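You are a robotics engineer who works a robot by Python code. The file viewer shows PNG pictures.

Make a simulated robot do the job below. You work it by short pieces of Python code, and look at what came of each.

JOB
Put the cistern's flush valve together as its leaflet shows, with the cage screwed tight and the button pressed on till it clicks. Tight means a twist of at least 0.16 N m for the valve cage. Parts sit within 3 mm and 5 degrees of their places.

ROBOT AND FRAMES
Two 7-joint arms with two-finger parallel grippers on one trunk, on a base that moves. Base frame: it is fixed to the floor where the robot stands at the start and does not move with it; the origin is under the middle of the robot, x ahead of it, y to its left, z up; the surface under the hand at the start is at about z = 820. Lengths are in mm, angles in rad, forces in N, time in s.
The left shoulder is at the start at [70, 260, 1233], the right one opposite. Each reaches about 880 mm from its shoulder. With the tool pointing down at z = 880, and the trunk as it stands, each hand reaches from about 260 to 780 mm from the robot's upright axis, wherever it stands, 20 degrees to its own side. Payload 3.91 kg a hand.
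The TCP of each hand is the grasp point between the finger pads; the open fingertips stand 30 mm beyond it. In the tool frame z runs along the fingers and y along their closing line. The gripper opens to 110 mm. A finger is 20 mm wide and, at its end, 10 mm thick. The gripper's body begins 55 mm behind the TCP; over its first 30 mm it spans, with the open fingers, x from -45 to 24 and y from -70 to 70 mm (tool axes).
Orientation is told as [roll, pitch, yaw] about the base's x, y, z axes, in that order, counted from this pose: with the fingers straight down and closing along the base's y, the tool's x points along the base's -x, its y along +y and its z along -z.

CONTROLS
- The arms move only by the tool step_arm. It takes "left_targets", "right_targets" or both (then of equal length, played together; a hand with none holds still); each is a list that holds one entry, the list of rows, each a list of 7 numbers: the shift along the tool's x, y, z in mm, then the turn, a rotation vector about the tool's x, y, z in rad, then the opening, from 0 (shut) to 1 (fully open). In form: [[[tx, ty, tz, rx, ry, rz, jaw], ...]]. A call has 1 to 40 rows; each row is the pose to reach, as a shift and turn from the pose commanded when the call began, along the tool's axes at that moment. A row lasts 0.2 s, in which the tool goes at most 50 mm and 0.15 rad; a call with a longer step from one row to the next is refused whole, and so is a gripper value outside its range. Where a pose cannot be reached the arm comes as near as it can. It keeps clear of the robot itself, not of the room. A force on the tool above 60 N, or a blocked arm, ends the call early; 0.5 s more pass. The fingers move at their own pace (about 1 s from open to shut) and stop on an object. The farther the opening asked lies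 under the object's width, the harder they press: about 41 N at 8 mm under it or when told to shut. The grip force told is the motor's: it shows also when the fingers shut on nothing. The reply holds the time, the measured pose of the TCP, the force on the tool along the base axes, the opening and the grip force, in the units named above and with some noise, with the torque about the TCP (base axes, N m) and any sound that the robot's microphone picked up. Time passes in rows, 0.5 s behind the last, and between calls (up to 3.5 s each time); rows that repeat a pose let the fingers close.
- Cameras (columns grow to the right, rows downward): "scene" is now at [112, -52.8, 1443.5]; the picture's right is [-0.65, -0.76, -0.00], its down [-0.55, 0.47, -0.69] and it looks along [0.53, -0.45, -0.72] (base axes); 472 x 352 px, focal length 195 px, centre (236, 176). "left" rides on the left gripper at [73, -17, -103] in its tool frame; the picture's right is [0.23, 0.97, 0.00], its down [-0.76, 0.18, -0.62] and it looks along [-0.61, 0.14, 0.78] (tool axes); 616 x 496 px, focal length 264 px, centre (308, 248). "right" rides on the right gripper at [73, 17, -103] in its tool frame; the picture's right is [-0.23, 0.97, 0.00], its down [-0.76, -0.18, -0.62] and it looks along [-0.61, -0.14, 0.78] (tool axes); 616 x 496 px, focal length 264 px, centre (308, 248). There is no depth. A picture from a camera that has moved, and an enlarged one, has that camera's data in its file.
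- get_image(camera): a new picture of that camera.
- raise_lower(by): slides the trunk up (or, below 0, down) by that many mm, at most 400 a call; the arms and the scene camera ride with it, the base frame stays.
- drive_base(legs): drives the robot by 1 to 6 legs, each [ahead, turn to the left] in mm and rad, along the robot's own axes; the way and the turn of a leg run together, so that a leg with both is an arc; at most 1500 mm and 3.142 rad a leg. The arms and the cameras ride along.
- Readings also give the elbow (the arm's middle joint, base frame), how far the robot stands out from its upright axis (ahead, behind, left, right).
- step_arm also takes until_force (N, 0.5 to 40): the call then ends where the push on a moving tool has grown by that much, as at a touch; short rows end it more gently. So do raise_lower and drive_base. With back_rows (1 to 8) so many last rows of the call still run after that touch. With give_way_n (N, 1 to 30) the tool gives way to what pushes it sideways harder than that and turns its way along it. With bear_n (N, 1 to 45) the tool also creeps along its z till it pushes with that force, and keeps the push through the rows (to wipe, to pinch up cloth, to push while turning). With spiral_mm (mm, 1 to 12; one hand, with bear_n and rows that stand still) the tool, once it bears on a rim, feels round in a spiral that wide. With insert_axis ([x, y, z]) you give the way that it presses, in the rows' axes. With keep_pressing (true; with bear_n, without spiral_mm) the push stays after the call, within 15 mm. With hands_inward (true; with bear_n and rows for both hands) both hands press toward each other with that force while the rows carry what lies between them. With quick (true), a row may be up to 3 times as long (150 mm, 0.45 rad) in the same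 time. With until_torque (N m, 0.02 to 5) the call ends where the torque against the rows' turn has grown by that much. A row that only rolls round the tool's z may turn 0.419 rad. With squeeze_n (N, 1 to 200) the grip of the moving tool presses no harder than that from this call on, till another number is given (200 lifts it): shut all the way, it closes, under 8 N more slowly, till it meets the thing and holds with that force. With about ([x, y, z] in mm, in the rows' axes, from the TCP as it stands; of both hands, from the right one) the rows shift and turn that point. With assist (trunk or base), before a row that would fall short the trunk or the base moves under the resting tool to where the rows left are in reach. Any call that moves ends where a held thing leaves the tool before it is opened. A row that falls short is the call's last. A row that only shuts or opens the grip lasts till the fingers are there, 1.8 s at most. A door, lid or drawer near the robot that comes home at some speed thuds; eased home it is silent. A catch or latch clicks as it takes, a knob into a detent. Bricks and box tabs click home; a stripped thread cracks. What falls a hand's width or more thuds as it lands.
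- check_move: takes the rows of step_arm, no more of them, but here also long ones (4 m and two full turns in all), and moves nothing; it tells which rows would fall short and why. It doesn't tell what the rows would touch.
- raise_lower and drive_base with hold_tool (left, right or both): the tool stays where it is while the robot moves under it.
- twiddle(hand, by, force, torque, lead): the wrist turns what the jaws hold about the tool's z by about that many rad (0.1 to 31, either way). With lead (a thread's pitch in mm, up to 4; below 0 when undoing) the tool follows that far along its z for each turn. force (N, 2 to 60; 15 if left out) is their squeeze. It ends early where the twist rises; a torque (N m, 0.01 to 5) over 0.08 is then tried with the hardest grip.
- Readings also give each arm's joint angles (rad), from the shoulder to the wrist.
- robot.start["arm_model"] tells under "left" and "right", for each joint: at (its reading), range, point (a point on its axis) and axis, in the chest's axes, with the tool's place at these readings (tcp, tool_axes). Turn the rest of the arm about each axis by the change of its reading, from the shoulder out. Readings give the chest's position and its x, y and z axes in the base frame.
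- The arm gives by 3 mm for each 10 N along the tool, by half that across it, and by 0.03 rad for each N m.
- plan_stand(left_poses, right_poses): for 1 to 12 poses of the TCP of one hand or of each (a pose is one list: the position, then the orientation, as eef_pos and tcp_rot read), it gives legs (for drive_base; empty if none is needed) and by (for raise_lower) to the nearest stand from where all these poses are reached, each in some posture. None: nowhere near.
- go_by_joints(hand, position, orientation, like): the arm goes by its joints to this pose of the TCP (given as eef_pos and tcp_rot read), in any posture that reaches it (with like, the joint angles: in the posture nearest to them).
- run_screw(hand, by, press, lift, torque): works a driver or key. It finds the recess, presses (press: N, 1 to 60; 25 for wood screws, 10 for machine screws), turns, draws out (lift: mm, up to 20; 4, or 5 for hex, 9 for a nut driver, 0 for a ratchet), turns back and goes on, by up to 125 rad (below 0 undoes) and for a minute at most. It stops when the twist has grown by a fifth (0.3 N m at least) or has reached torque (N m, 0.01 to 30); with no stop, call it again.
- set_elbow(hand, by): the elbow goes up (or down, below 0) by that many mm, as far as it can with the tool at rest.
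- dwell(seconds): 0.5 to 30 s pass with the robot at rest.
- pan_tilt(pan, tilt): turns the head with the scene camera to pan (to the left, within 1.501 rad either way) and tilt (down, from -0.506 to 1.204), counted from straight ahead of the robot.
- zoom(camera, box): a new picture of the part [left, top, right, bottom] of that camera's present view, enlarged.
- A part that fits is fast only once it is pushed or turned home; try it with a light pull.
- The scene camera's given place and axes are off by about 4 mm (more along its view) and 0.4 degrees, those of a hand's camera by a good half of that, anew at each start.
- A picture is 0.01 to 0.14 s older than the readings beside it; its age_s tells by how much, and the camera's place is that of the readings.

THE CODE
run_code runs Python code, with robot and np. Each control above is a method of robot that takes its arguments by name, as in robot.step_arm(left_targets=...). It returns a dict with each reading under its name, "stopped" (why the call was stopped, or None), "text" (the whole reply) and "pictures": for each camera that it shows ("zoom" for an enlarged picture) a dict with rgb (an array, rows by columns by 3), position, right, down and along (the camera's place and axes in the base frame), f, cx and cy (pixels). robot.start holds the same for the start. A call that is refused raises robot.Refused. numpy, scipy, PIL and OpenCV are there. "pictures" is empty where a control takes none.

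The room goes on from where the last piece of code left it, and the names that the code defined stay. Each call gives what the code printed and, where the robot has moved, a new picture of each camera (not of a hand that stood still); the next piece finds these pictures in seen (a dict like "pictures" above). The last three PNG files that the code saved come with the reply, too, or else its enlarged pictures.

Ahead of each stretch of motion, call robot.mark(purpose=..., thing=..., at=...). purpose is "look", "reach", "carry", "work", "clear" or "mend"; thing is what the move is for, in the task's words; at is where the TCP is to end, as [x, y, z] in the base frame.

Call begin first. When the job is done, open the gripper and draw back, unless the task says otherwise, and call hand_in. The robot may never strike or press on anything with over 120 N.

Request:
begin()

```text
The code runs in /workdir/runs/start0.
t: 0.0
left_eef_pos: [456.1, -15.6, 1161.7]
left_tcp_rot: [0.001, 0.001, 0.001]
left_wrist_force: [-0.8, -0.1, 0.0]
left_wrist_torque: [0.0, 0.02, -0.01]
left_opening: 110.0
left_grasp_force: 0.0
left_joint angles: [2.456, -0.106, -2.169, 1.726, -0.724, 0.77, -2.812]
left_elbow: [321.6, 191.6, 1513.5]
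right_eef_pos: [378.3, -536.6, 1116.4]
right_tcp_rot: [0.0, 0.001, -0.001]
right_wrist_force: [-0.2, 0.7, 0.1]
right_wrist_torque: [-0.02, 0.0, 0.0]
right_opening: 110.2
right_grasp_force: 0.1
right_joint angles: [-0.208, 2.117, 0.161, 1.972, -1.274, 0.456, 2.143]
right_elbow: [142.2, -582.1, 1425.1]
trunk travel left (down, up): [-743.0, 197.0]
robot x, y, heading: [-3.7, -4.5, -0.003]
stands out: [509.0, 284.0, 323.0, 663.0]
chest position: [1.5, 0.2, 1233.3]
chest axes: [[1.0, 0.0, -0.0001], [0.0, 1.0, 0.0003], [0.0001, -0.0003, 1.0]]
head pan, tilt: [-0.703, 0.81]
at 0 s; pictures: scene, right, left
```

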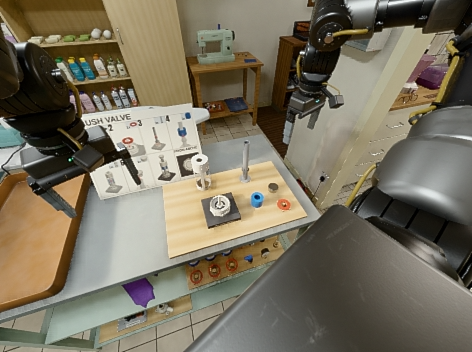

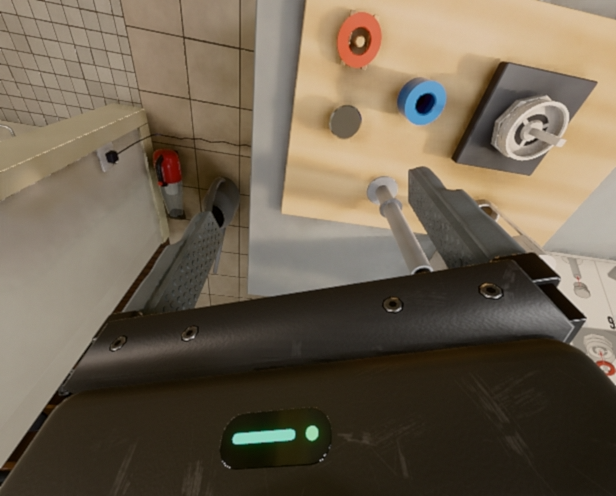

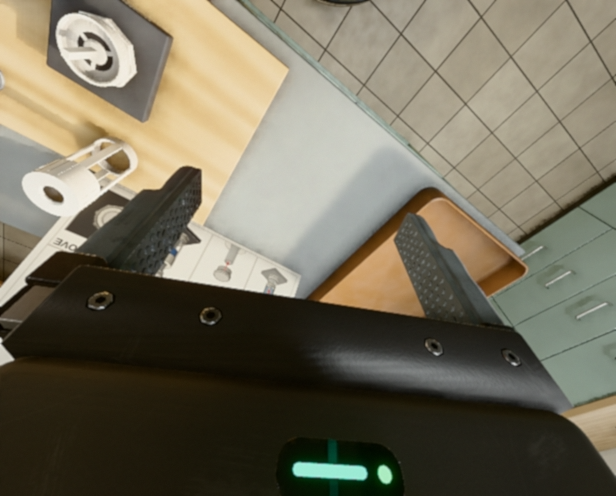

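```python
from PIL import Image
def sv(p,n):
    Image.fromarray(p['rgb']).save(n)
z=robot.zoom(camera='scene',box=[70,95,210,205]); print(z['text']); sv(z['pictures']['zoom'],'a.png')
z=robot.zoom(camera='scene',box=[180,130,305,235]); sv(z['pictures']['zoom'],'b.png')
print(robot.start.keys()); print(robot.start['arm_model'])
```

```text
3.20 times; it has an f, cx and cy of its own
dict_keys(['stopped', 'text', 't', 'left_eef_pos', 'left_tcp_rot', 'left_wrist_force', 'left_wrist_torque', 'left_opening', 'left_grasp_force', 'left_joint angles', 'left_elbow', 'right_eef_pos', 'right_tcp_rot', 'right_wrist_force', 'right_wrist_torque', 'right_opening', 'right_grasp_force', 'right_joint angles', 'right_elbow', 'trunk travel left (down, up)', 'robot x, y, heading', 'stands out', 'chest position', 'chest axes', 'head pan, tilt', 'pictures', 'arm_model'])
{'left': {'at': [2.45638, -0.10664, -2.16944, 1.72526, -0.72379, 0.76969, -2.81225], 'range': [[-1.15192, 2.96706], [-0.40143, 2.56563], [-2.56563, 2.56563], [0.03491, 2.51327], [-1.46608, 1.46608], [-2.00713, 2.00713], [-3.00197, 3.00197]], 'point': [[69.8, 188.1, 0.0], [69.8, 260.5, 0.0], [141.3, 248.4, 87.4], [319.7, 194.8, 278.2], [405.6, 3.0, 174.9], [456.6, -14.4, 119.2], [456.6, -14.5, 64.2]], 'axis': [[0.0, -1.0, 0.0003], [-0.7744, 0.0002, 0.6327], [-0.6291, 0.1063, -0.77], [0.6777, 0.5602, -0.4764], [-0.6802, 0.2315, -0.6955], [0.3228, 0.9465, -0.0008], [0.0008, 0.0005, 1.0]], 'slides': [False, False, False, False, False, False, False], 'tcp': [456.5, -14.5, -70.8], 'tool_axes': [[-1.0, -0.0006, 0.0008], [-0.0006, 1.0, -0.0005], [-0.0008, -0.0005, -1.0]]}, 'right': {'at': [-0.20839, 2.11621, 0.16074, 1.97205, -1.27357, 0.45536, 2.14414], 'range': [[-1.15192, 2.96706], [-0.40143, 2.56563], [-2.56563, 2.56563], [0.03491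, 2.51327], [-1.46608, 1.46608], [-2.00713, 2.00713], [-3.00197, 3.00197]], 'point': [[69.8, -187.5, 0.1], [69.8, -259.8, 0.2], [82.0, -356.9, 57.8], [141.2, -580.7, 190.1], [359.0, -508.9, 142.7], [377.5, -537.5, 73.1], [377.5, -537.6, 18.1]], 'axis': [[0.0, -1.0, 0.0003], [-0.9784, 0.0001, 0.2067], [0.1073, -0.8548, 0.5078], [0.0179, 0.5124, 0.8586], [0.487, -0.7544, 0.4401], [0.8402, 0.5423, 0.0], [0.0002, -0.0002, -1.0]], 'slides': [False, False, False, False, False, False, False], 'tcp': [377.5, -537.6, -116.9], 'tool_axes': [[-1.0, 0.0001, -0.0002], [0.0001, 1.0, -0.0002], [0.0002, -0.0002, -1.0]]}}
at 0 s; pictures: a.png, b.png
```

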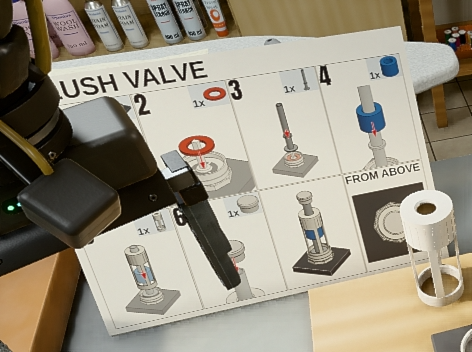

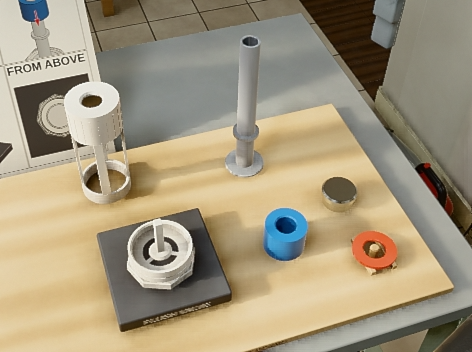

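```python
def zz(cam,box,n,up=2):
    z=robot.zoom(camera=cam,box=box); p=z['pictures']['zoom']
    im=Image.fromarray(p['rgb']); im=im.resize((im.width*up,im.height*up),Image.LANCZOS); im.save(n); return p
zz('scene',[105,108,165,160],'a.png');zz('scene',[145,104,210,160],'b.png');zz('scene',[92,150,172,202],'c.png');
```

```text
at 0 s; pictures: a.png, b.png, c.png
```

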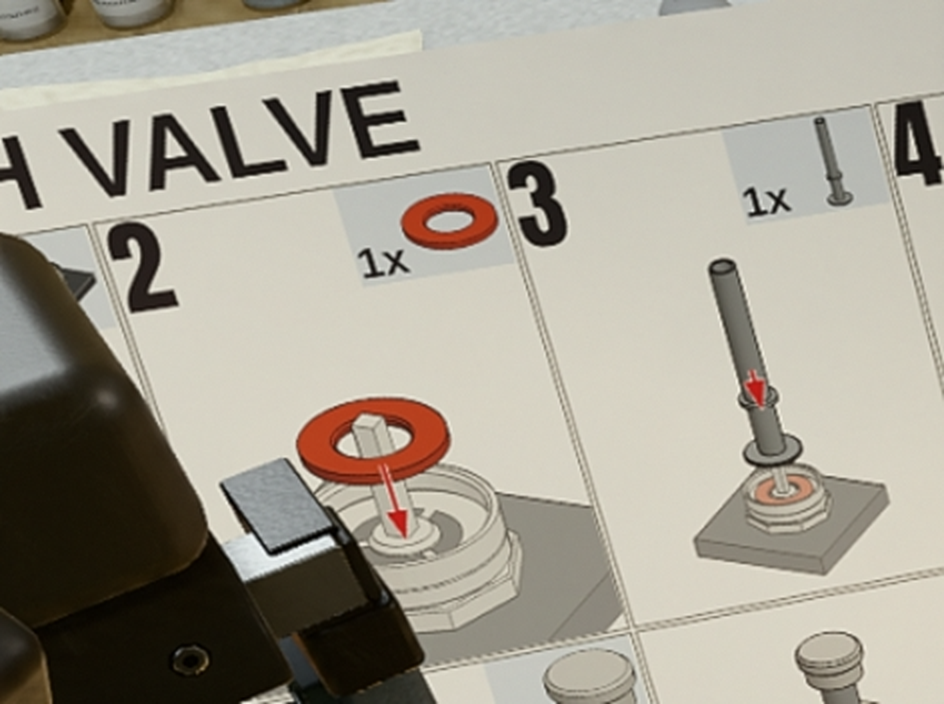

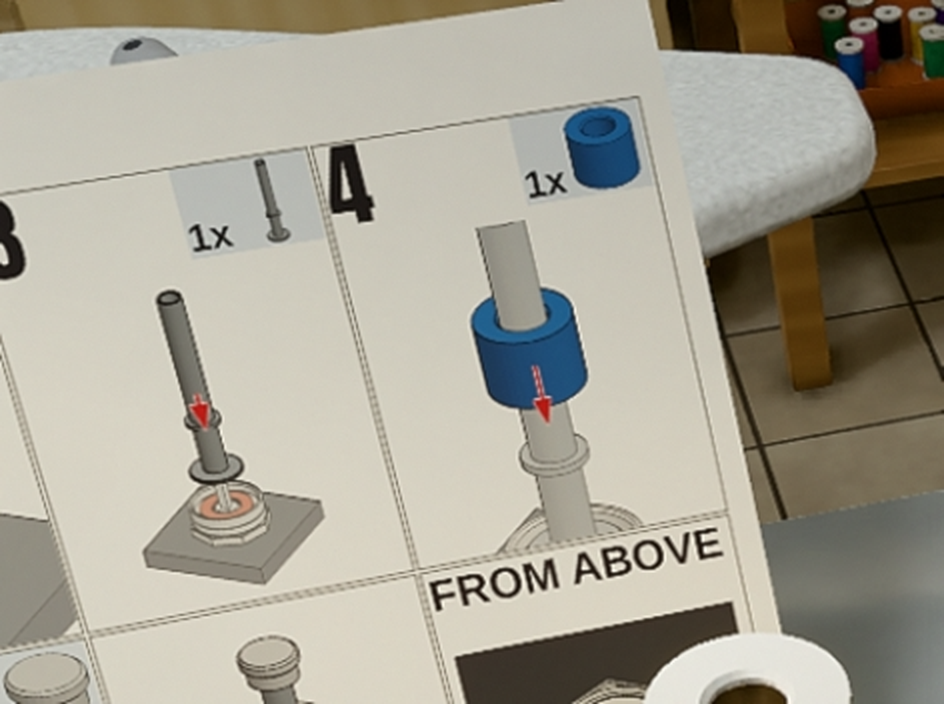

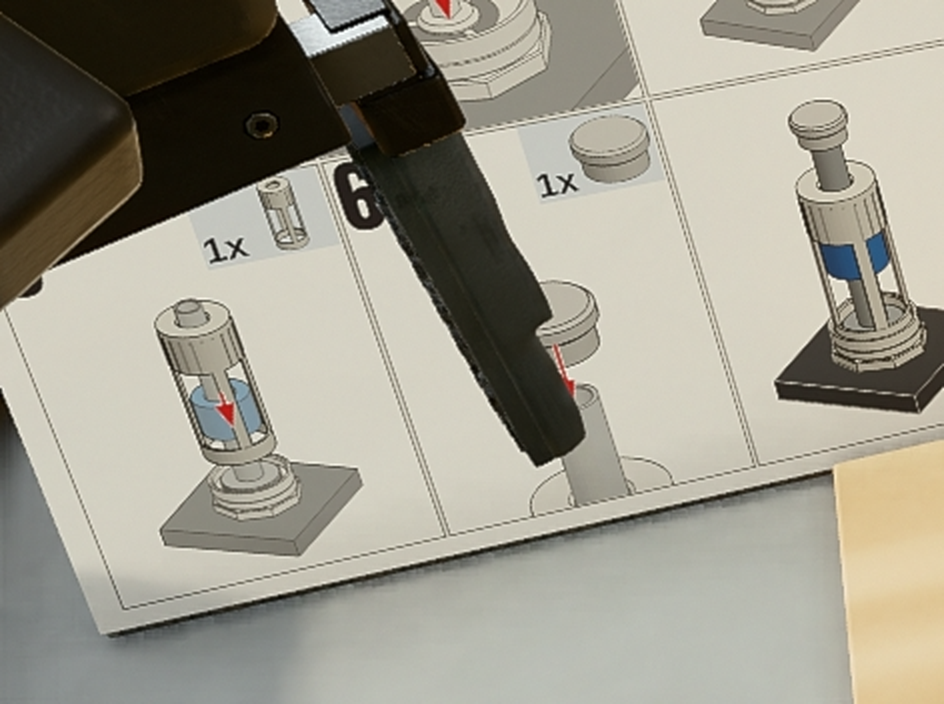

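```python
P={}
P['s_base']=zz('scene',[190,180,260,232],'a.png');P['s_small']=zz('scene',[240,175,300,220],'b.png');P['s_tall']=zz('scene',[185,133,265,197],'c.png');
for k,p in P.items(): print(k,{a:b for a,b in p.items() if a!='rgb'},p['rgb'].shape)
```

```text
s_base {'position': array([ 112. ,  -52.8, 1443.5]), 'right': array([-6.469e-01, -7.626e-01, -1.000e-04]), 'down': array([-0.5525,  0.4688, -0.6892]), 'along': array([ 0.5256, -0.4458, -0.7245]), 'f': 1316.8, 'cx': 310.2, 'cy': -26.3, 'age_s': 0.016} (352, 472, 3)
s_small {'position': array([ 112. ,  -52.8, 1443.5]), 'right': array([-6.469e-01, -7.626e-01, -1.000e-04]), 'down': array([-0.5525,  0.4688, -0.6892]), 'along': array([ 0.5256, -0.4458, -0.7245]), 'f': 1527.6, 'cx': -30.0, 'cy': 7.8, 'age_s': 0.016} (352, 472, 3)
s_tall {'position': array([ 112. ,  -52.8, 1443.5]), 'right': array([-6.469e-01, -7.626e-01, -1.000e-04]), 'down': array([-0.5525,  0.4688, -0.6892]), 'along': array([ 0.5256, -0.4458, -0.7245]), 'f': 1074.1, 'cx': 296.5, 'cy': 236.5, 'age_s': 0.016} (352, 472, 3)
at 0 s; pictures: a.png, b.png, c.png
```

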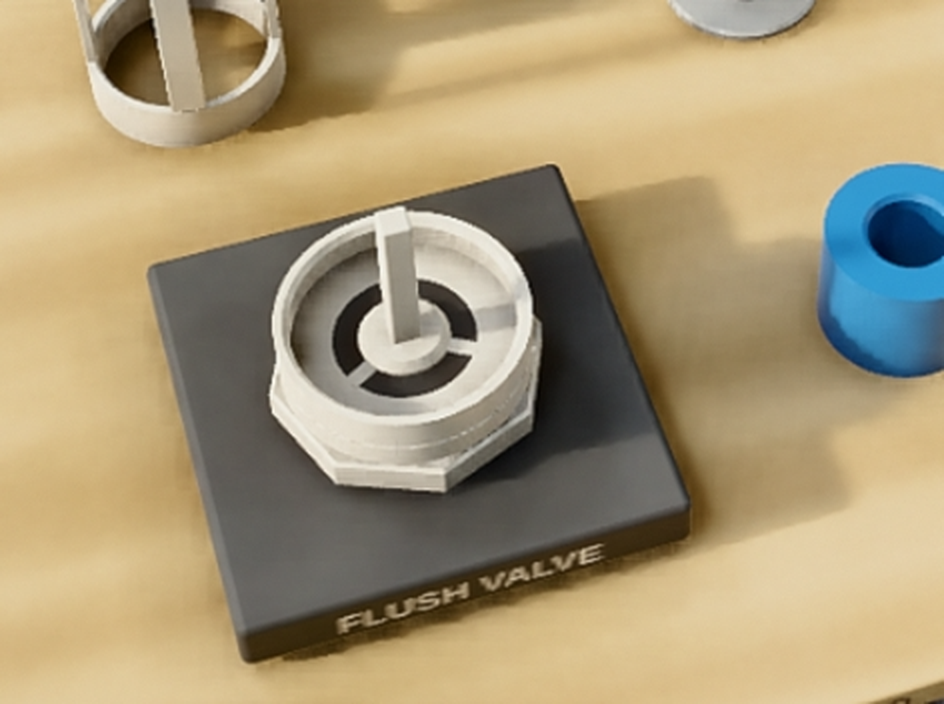

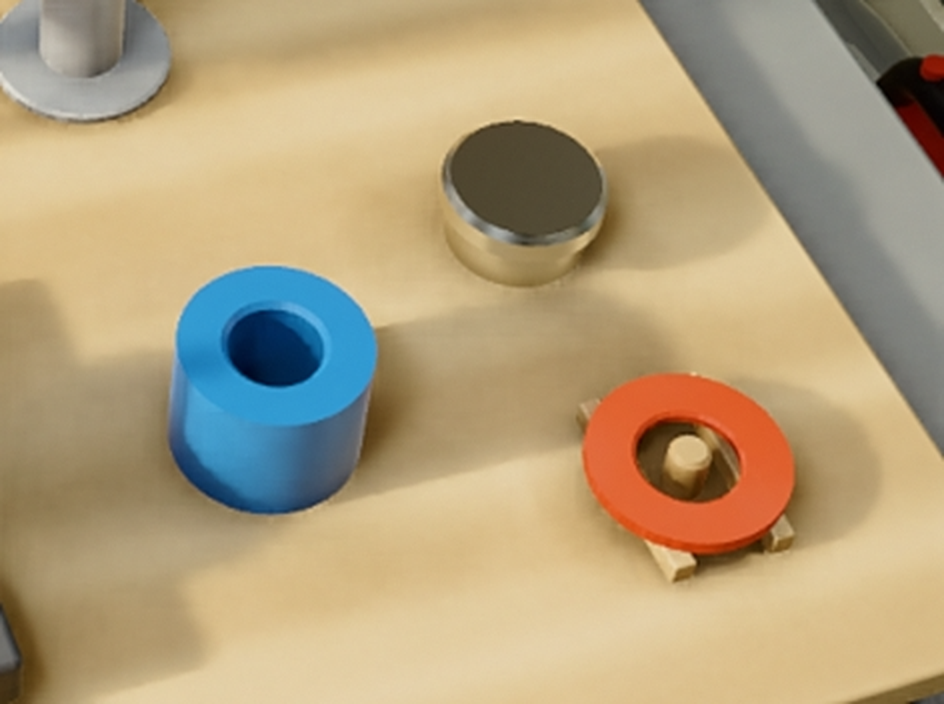

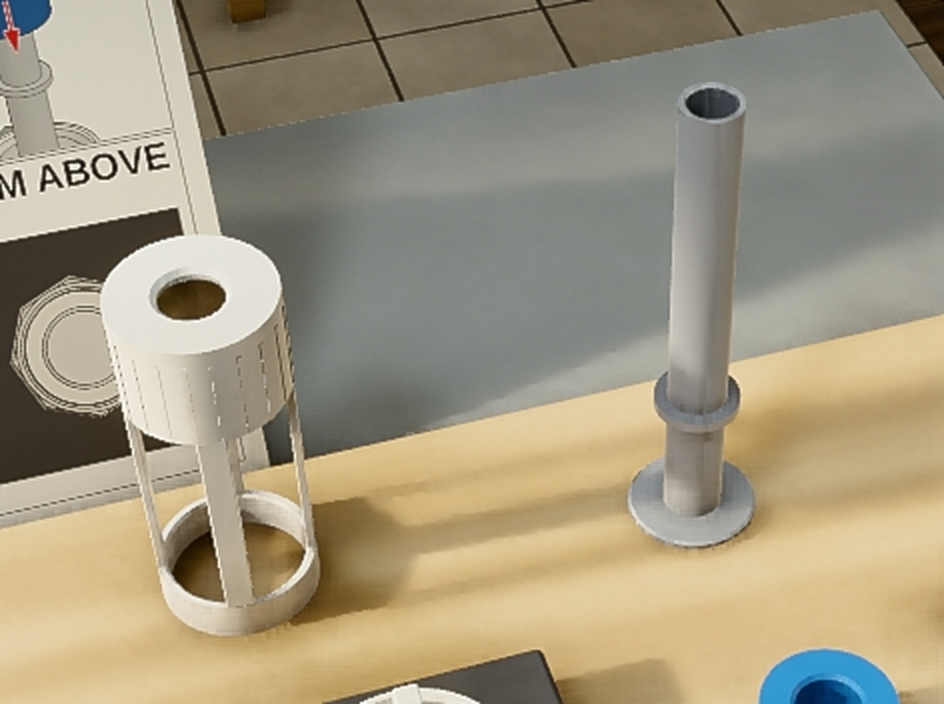

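```python
P['r_base']=zz('right',[445,50,605,180],'a.png');P['r_small']=zz('right',[305,0,470,145],'b.png');P['r_tube']=zz('right',[340,165,480,280],'c.png');
for k,p in P.items(): print(k,{a:b for a,b in p.items() if a!='rgb'},p['rgb'].shape)
```

```text
s_base {'position': array([ 112. ,  -52.8, 1443.5]), 'right': array([-6.469e-01, -7.626e-01, -1.000e-04]), 'down': array([-0.5525,  0.4688, -0.6892]), 'along': array([ 0.5256, -0.4458, -0.7245]), 'f': 1316.8, 'cx': 310.2, 'cy': -26.3, 'age_s': 0.016} (352, 472, 3)
s_small {'position': array([ 112. ,  -52.8, 1443.5]), 'right': array([-6.469e-01, -7.626e-01, -1.000e-04]), 'down': array([-0.5525,  0.4688, -0.6892]), 'along': array([ 0.5256, -0.4458, -0.7245]), 'f': 1527.6, 'cx': -30.0, 'cy': 7.8, 'age_s': 0.016} (352, 472, 3)
s_tall {'position': array([ 112. ,  -52.8, 1443.5]), 'right': array([-6.469e-01, -7.626e-01, -1.000e-04]), 'down': array([-0.5525,  0.4688, -0.6892]), 'along': array([ 0.5256, -0.4458, -0.7245]), 'f': 1074.1, 'cx': 296.5, 'cy': 236.5, 'age_s': 0.016} (352, 472, 3)
r_base {'position': array([ 305.8, -520. , 1218.3]), 'right': array([2.282e-01, 9.736e-01, 6.000e-04]), 'down': array([ 0.761 , -0.1787,  0.6236]), 'along': array([ 0.6072, -0.1418, -0.7818]), 'f': 1007.3, 'cx': -519.9, 'cy': 755.4, 'age_s': 0.04} (496, 616, 3)
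r_small {'position': array([ 305.8, -520. , 1218.3]), 'right': array([2.282e-01, 9.736e-01, 6.000e-04]), 'down': array([ 0.761 , -0.1787,  0.6236]), 'along': array([ 0.6072, -0.1418, -0.7818]), 'f': 903.1, 'cx': 36.1, 'cy': 848.3, 'age_s': 0.04} (496, 616, 3)
r_tube {'position': array([ 305.8, -520. , 1218.3]), 'right': array([2.282e-01, 9.736e-01, 6.000e-04]), 'down': array([ 0.761 , -0.1787,  0.6236]), 'along': array([ 0.6072, -0.1418, -0.7818]), 'f': 1138.7, 'cx': -131.9, 'cy': 358.0, 'age_s': 0.04} (496, 616, 3)
at 0 s; pictures: a.png, b.png, c.png
```

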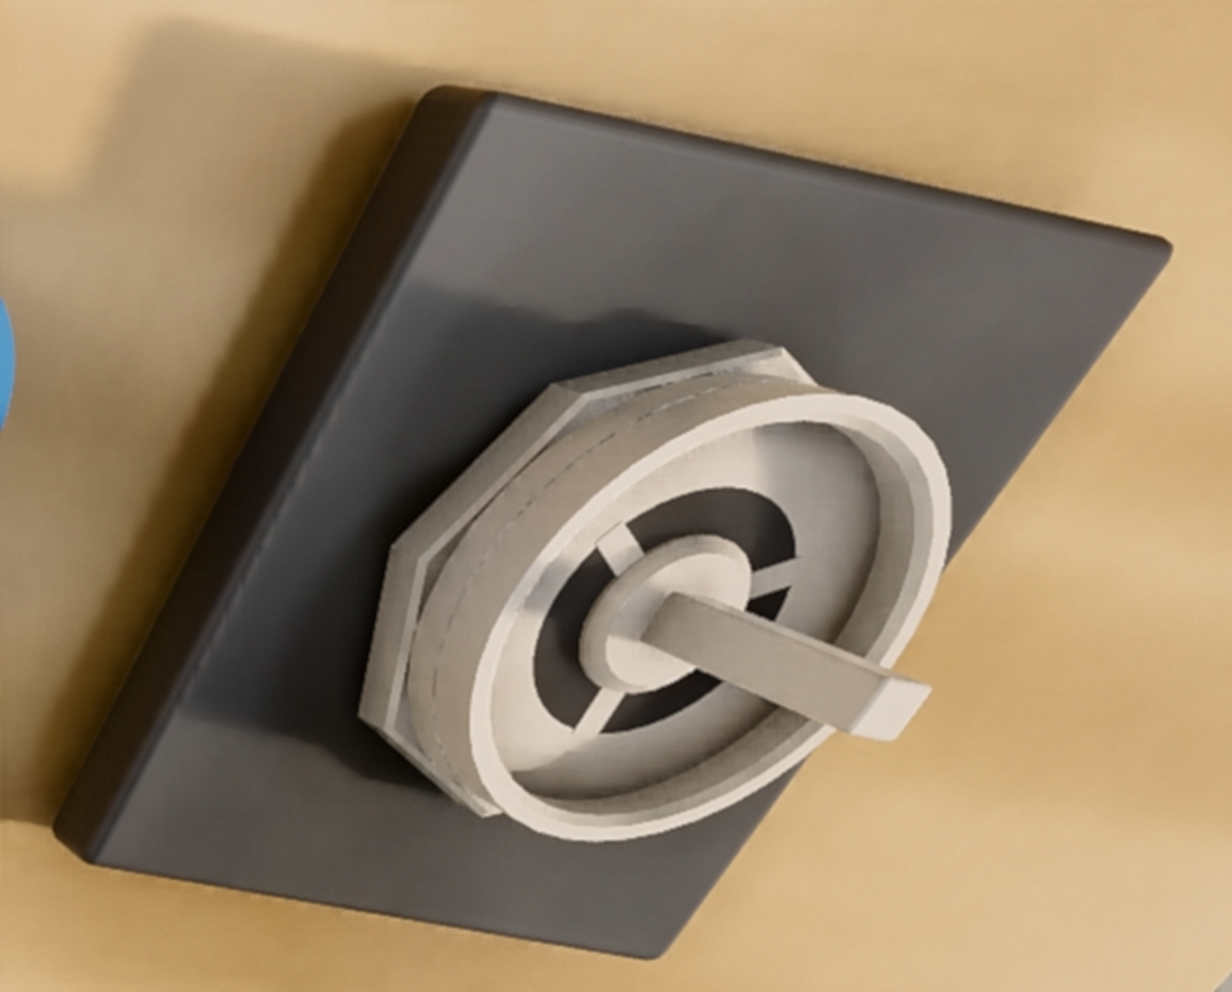

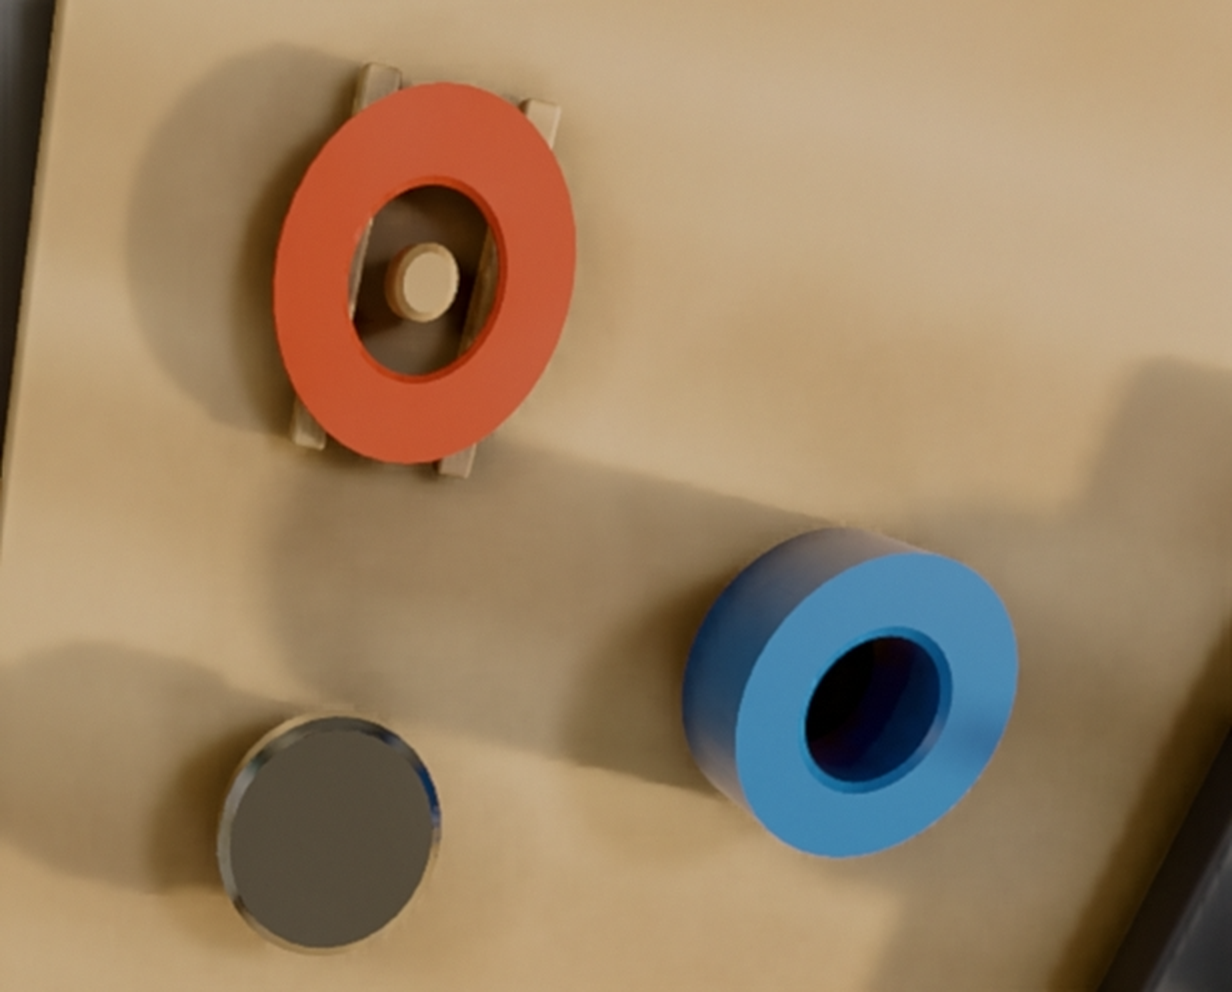

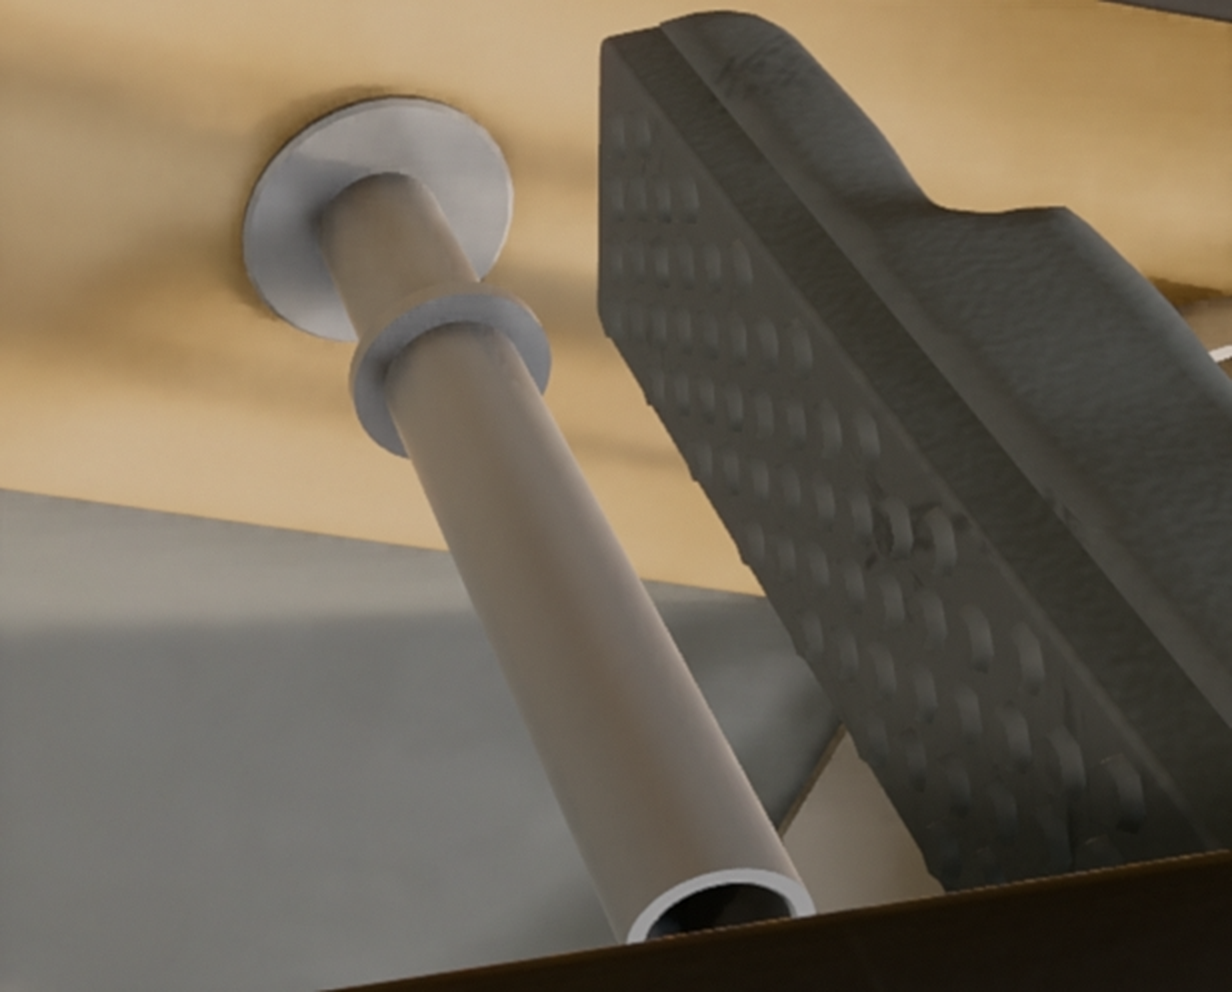

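```python
P['l_base']=zz('left',[30,0,185,125],'a.png');P['l_cage']=zz('left',[10,120,150,235],'b.png');zz('left',[160,215,310,310],'c.png');
```

```text
at 0 s; pictures: a.png, b.png, c.png
```

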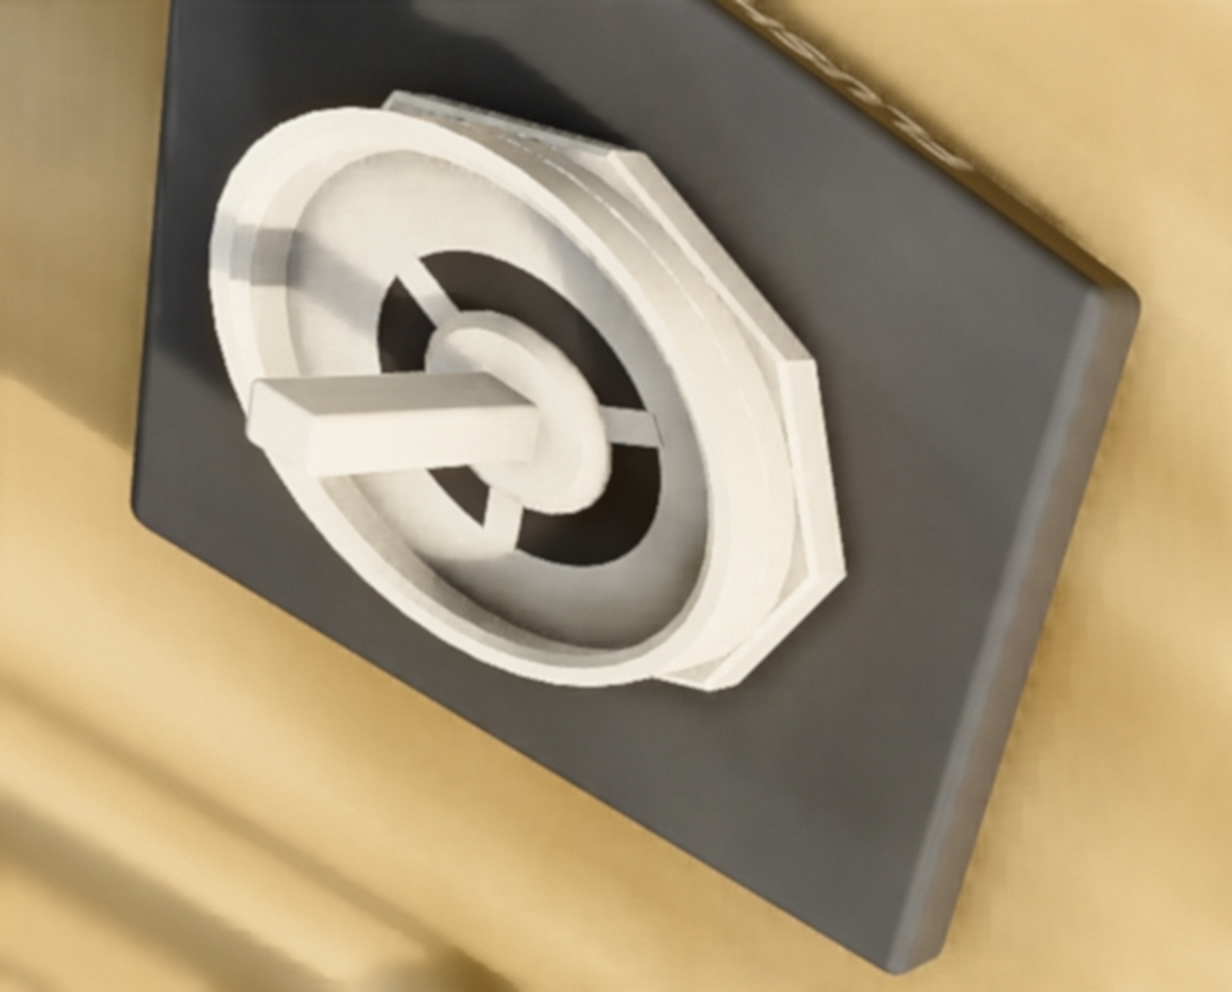

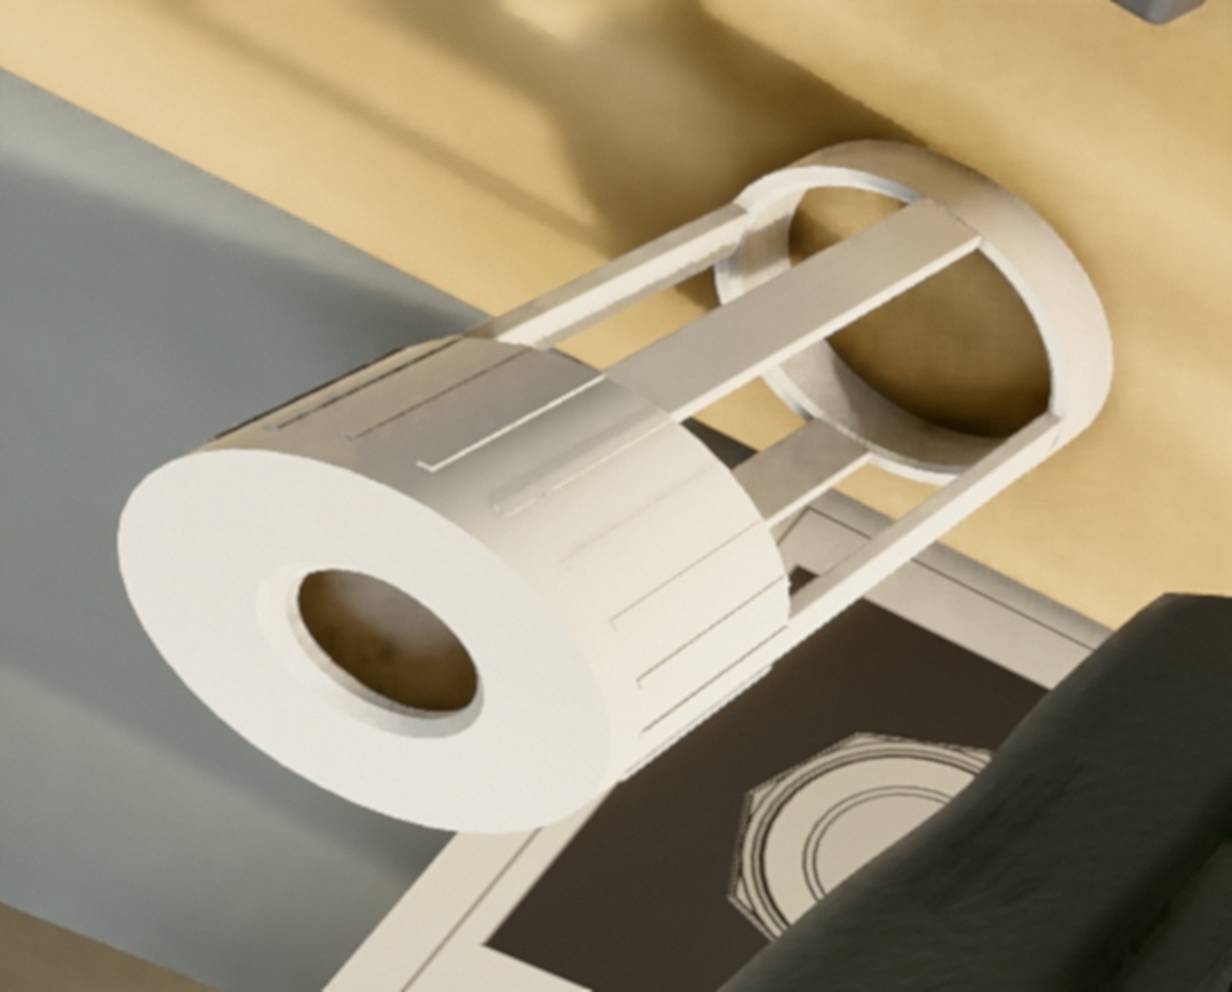

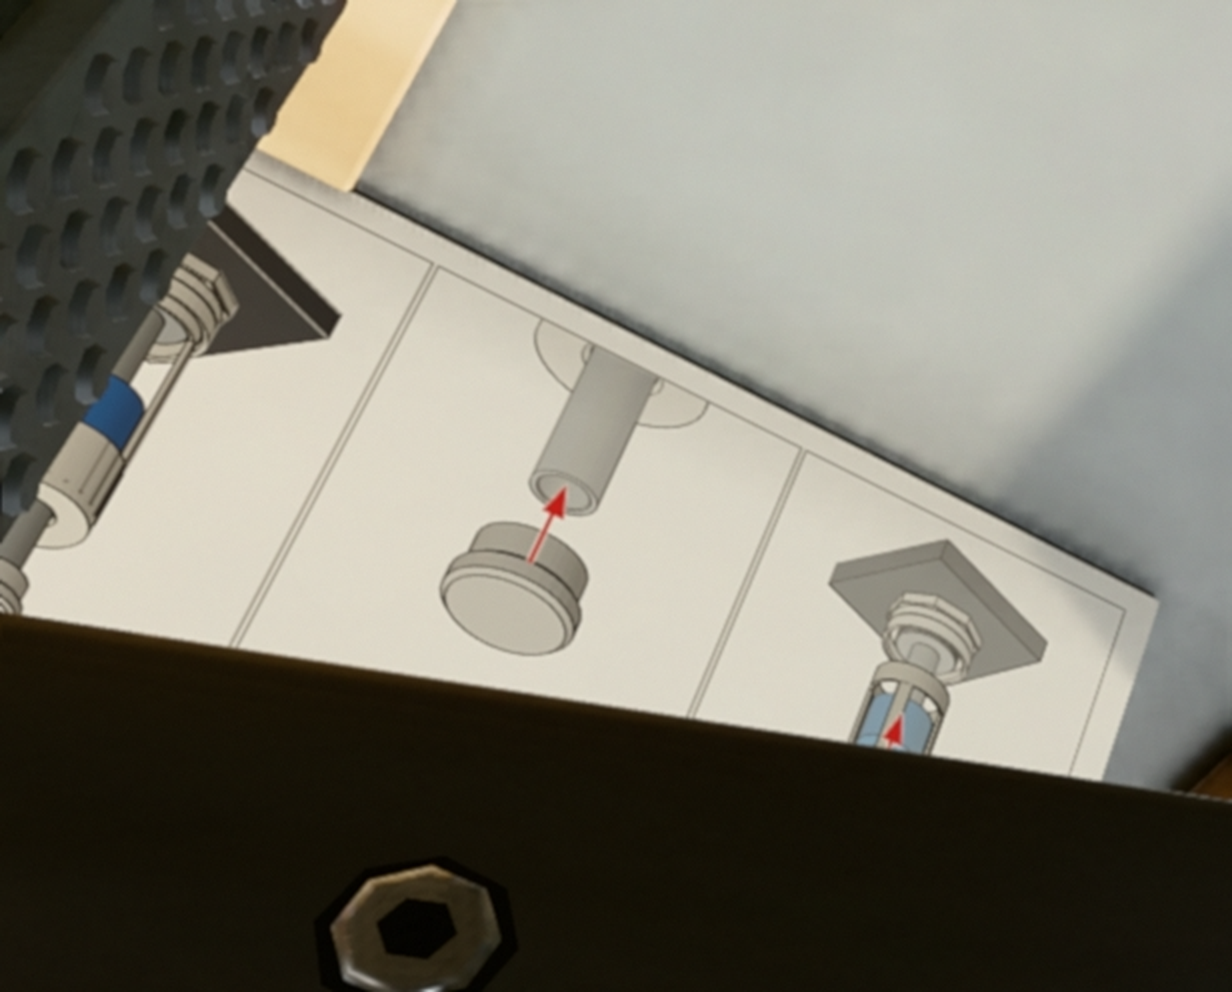

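```python
np.set_printoptions(precision=2,suppress=True)
def ray(p,uv,up=2):
    u,v=uv[0]/up,uv[1]/up
    d=np.array(p['along'])+np.array(p['right'])*(u-p['cx'])/p['f']+np.array(p['down'])*(v-p['cy'])/p['f']
    return np.array(p['position'],float),d/np.linalg.norm(d)
def proj(p,X,up=2):
    X=np.atleast_2d(X)-p['position']; z=X@p['along']
    return np.stack([(X@p['right']/z*p['f']+p['cx'])*up,(X@p['down']/z*p['f']+p['cy'])*up],1)
def tri(obs):
    A=np.zeros((3,3));b=np.zeros(3);rs=[]
    for k,uv in obs:
        o,d=ray(P[k],uv);M=np.eye(3)-np.outer(d,d);A+=M;b+=M@o;rs.append((o,M))
    X=np.linalg.solve(A,b)
    return X,[round(float(np.linalg.norm(M@(X-o))),1) for o,M in rs]
def atz(k,uv,z):
    o,d=ray(P[k],uv);return o+d*(z-o[2])/d[2]
obs={'post':[('s_base',(393,219)),('r_base',(891,708)),('l_base',(281,428))],
'A':[('s_base',(149,268)),('r_base',(657,957)),('l_base',(893,972))],
'B':[('s_base',(555,165)),('r_base',(90,860)),('l_base',(133,515))],
'C':[('s_base',(691,497)),('r_base',(493,95))],
'D':[('s_base',(243,633)),('r_base',(1172,243)),('l_base',(1095,285))],
'peg':[('s_small',(688,450)),('r_small',(430,282))],
'seal':[('s_small',(689,457)),('r_small',(427,280))],
'float':[('s_small',(275,343)),('r_small',(876,708))],
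'button':[('s_small',(524,178)),('r_small',(329,837))],
'cage':[('s_tall',(190,293)),('l_cage',(370,648))],
'tubefoot':[('s_tall',(691,499)),('r_tube',(379,220))],
'tubetop':[('s_tall',(712,101)),('r_tube',(722,940))],
}
for n,o in obs.items(): print(n,*tri(o))
for n in ['post','A','B','D']: print(n,*tri(obs[n][1:]))
```

```text
post [ 455.23 -272.4   923.71] [2.7, 0.7, 2.4]
A [ 532.27 -240.34  852.88] [3.1, 0.6, 2.8]
B [ 486.82 -348.46  854.63] [2.9, 0.6, 2.5]
C [ 379.28 -303.21  853.27] [0.2, 0.2]
D [ 422.63 -195.78  852.88] [2.8, 1.2, 2.5]
peg [ 322.09 -464.04  845.61] [0.3, 0.3]
seal [ 321.64 -464.21  843.26] [0.5, 0.5]
float [ 397.14 -398.41  867.68] [0.1, 0.1]
button [ 400.27 -492.2   853.33] [0.6, 0.6]
cage [ 591.54 -289.6   984.7 ] [1.9, 1.9]
tubefoot [ 518.49 -447.82  833.76] [0.6, 0.6]
tubetop [ 518.84 -448.62 1022.36] [0.4, 0.4]
post [ 454.77 -274.34  925.02] [0.1, 0.1]
A [ 531.58 -242.36  854.71] [0.5, 0.5]
B [ 486.37 -349.98  856.52] [0.4, 0.4]
D [ 422.4  -197.79  854.58] [0.8, 0.8]
at 0 s; pictures: none, as the robot has not moved
```

```python
import cv2
from scipy.optimize import least_squares
from scipy.ndimage import map_coordinates, gaussian_filter
def circ(c,r,n=72):
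    a=np.linspace(0,2*np.pi,n,endpoint=False);return np.array(c)+r*np.stack([np.cos(a),np.sin(a),0*a],1)
def fitc(pts,z=None,z0=850):
    # pts: {key:[uv..]}
    def res(q):
        zz_=q[3] if z is None else z
        return np.array([np.linalg.norm(atz(k,uv,zz_)[:2]-q[:2])-q[2] for k,L in pts.items() for uv in L])
    k=list(pts)[0];W=np.array([atz(k,uv,z or z0) for uv in pts[k]]);c=W.mean(0)
    q0=[c[0],c[1],np.linalg.norm(W-c,axis=1).mean()]+([z0] if z is None else [])
    s=least_squares(res,q0,loss='soft_l1',f_scale=0.3);return s.x,float(np.std(s.fun))
print('seal out',fitc({'r_small':[(275,300),(576,250),(440,83),(405,463),(320,148),(535,380)],'s_small':[(584,455),(795,465),(680,373),(700,545)]}))
print('seal in',fitc({'r_small':[(352,310),(498,260),(435,185),(420,376)]},z=842))
print('float',fitc({'r_small':[(737,745),(1018,665),(915,552),(840,857),(790,612),(965,790)],'s_small':[(176,342),(377,350),(270,266),(280,424)]}))
print('float in',fitc({'r_small':[(806,725),(940,690),(890,636),(858,782)]},z=866))
print('button',fitc({'r_small':[(218,845),(441,825),(340,712),(320,953)]},z=851))
print('rim',fitc({'r_base':[(470,725),(600,841),(951,520),(825,393),(600,490),(800,755)],'l_base':[(210,275),(350,108),(590,686),(742,520),(590,230),(380,585)]},z0=880))
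print('rim s',fitc({'s_base':[(272,325),(533,310),(410,423),(430,212)],'r_base':[(470,725),(600,841),(951,520),(825,393),(600,490),(800,755)]},z0=880))
print('floor',fitc({'r_base':[(880,515),(845,435),(845,635),(700,760),(590,800),(530,785)],'l_base':[(288,290),(325,185),(400,153),(400,535),(500,618),(600,648)]},z0=870))
print('hole',fitc({'r_base':[(533,665),(600,733),(797,545),(730,487),(700,695),(630,523)],'l_base':[(378,340),(460,251),(661,480),(580,566),(590,335),(440,485)]},z0=870))
print('hub',fitc({'r_base':[(580,645),(630,693),(751,580),(710,535)],'l_base':[(426,360),(475,311),(611,450),(555,513)]},z0=870))
print('cage top',fitc({'l_cage':[(118,540),(235,449),(490,833),(610,740),(480,545),(270,755)],'s_tall':[(100,300),(281,290),(195,235),(185,353)]},z0=980))
print('cage hole',fitc({'l_cage':[(299,600),(340,569),(477,680),(440,711)]},z=982))
print('cage foot',fitc({'l_cage':[(1112,360),(865,140),(1010,195),(1090,280)],'s_tall':[(165,600),(235,635),(319,575),(290,620)]},z0=830))
print('tube foot',fitc({'r_tube':[(244,240),(400,97),(513,195),(340,340),(290,140)],'s_tall':[(629,500),(754,503),(690,545)]},z0=830))
print('tube top',fitc({'s_tall':[(678,101),(746,103),(712,82),(712,121)]},z=1022))
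print('float foot',fitc({'r_small':[(683,705),(830,528),(730,590)],'s_small':[(169,440),(265,514),(340,485),(200,490)]},z0=830))
print('plate foot',tri([('s_base',(690,536)),('r_base',(432,88))]))
print('rails',tri([('s_small',(684,564)),('r_small',(543,102))]),tri([('s_small',(783,533)),('r_small',(384,66))]), atz('r_small',(310,446),839),atz('r_small',(455,475),839))
```

```text
seal out (array([ 321.94, -464.61,   24.62,  842.63]), 0.4135239379831013)
seal in (array([ 322.43, -464.33,   12.19]), 0.15330091620560898)
float (array([ 397.3 , -398.56,   23.43,  867.51]), 0.23419951348832418)
float in (array([ 397.78, -398.42,   11.27]), 0.0385463987155112)
button (array([ 400.33, -492.16,   20.98]), 0.05148622728579484)
rim (array([ 455.15, -273.75,   33.36,  884.91]), 0.5746693716755987)
rim s (array([ 456.93, -270.64,   33.66,  880.6 ]), 0.3058506093369847)
floor (array([ 454.99, -274.06,   29.35,  877.17]), 0.47822320461978196)
hole (array([ 455.09, -274.04,   18.66,  875.89]), 0.425803718751242)
hub (array([ 455.07, -274.  ,   12.16,  876.23]), 0.15408786768327734)
cage top (array([ 595.08, -292.75,   28.99,  983.24]), 2.5473694123897372)
cage hole (array([ 593.94, -291.27,   10.59]), 0.11237626787224796)
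cage foot (array([ 595.  , -293.75,   26.42,  836.04]), 2.6021833943260324)
tube foot (array([ 518.72, -448.19,   24.39,  833.57]), 0.41149633646760586)
tube top (array([ 519.64, -449.15,   10.73]), 0.2833039511228564)
float foot (array([ 397.46, -398.37,   22.96,  830.57]), 0.30111257482228915)
plate foot (array([ 379.09, -302.54,  835.85]), [0.7, 0.7])
rails (array([ 304.08, -443.18,  838.41]), [0.3, 0.3]) (array([ 294.28, -467.15,  839.14]), [0.1, 0.1]) [ 340.29 -485.58  839.  ] [ 350.2  -461.56  839.  ]
at 0 s; pictures: none, as the robot has not moved
```

```python
from scipy.spatial.transform import Rotation as Rot, Slerp
R0=np.diag([-1.,1,-1])
def Rof(rpy): return Rot.from_euler('xyz',rpy).as_matrix()@R0
def rpyof(R): return Rot.from_matrix(R@R0.T).as_euler('xyz')
for i in range(4):
    g=robot.get_image(camera='right'); p=g['pictures']['right']; print(list(g.keys()) if i==0 else '',p['position'],p['along']*100,p['age_s'])
print(g['text'])
print(robot.plan_stand(right_poses=[[322,-464,869,0,0,-0.38],[455,-273,912,0,0,-0.38],[519,-448,1010,0,0,0],[455,-273,1120,0,0,0],[593,-291,985,0,0,0],[455,-273,1245,0,0,0],[400,-492,865,0,0,0]])['text'])
print(robot.plan_stand(right_poses=[[593,-291,985,0,0,2.5],[455,-273,1245,0,0,2.5],[455,-273,1030,0,0,2.5]])['text'])
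AM=robot.start['arm_model']
def fk(q,hand='right',chest=None,all=False):
    m=AM[hand];R=np.eye(3);t=np.zeros(3);pts=[]
    for i in range(7):
        a=np.array(m['axis'][i]);a=a/np.linalg.norm(a);p=np.array(m['point'][i])
        pts.append(R@p+t)
        Ri=Rot.from_rotvec(a*(q[i]-m['at'][i])).as_matrix()
        t=t+R@(p-Ri@p);R=R@Ri
    c=np.array(chest if chest is not None else robot.start['chest position'])
    T=R@np.array(m['tcp'])+t+c;RR=R@np.array(m['tool_axes']).T
    return (T,RR,np.array(pts)+c) if all else (T,RR)
print(fk(robot.start['right_joint angles']))
zz('scene',[270,20,370,150],'a.png');zz('scene',[0,100,150,230],'b.png');
```

```text
['stopped', 'text', 'taken', 'pictures'] [ 305.8 -520.  1218.3] [ 60.72 -14.18 -78.18] 0.04
 [ 305.8 -520.  1218.3] [ 60.72 -14.18 -78.18] 0.04
 [ 305.8 -520.  1218.3] [ 60.72 -14.18 -78.18] 0.04
 [ 305.8 -520.  1218.3] [ 60.72 -14.18 -78.18] 0.04
taken
legs: []
by: 0.0
legs: []
by: 0.0
(array([ 379.01, -537.36, 1116.8 ]), array([[-1., -0.,  0.],
       [-0.,  1., -0.],
       [-0., -0., -1.]]))
at 0 s; pictures: scene, a.png, b.png
```

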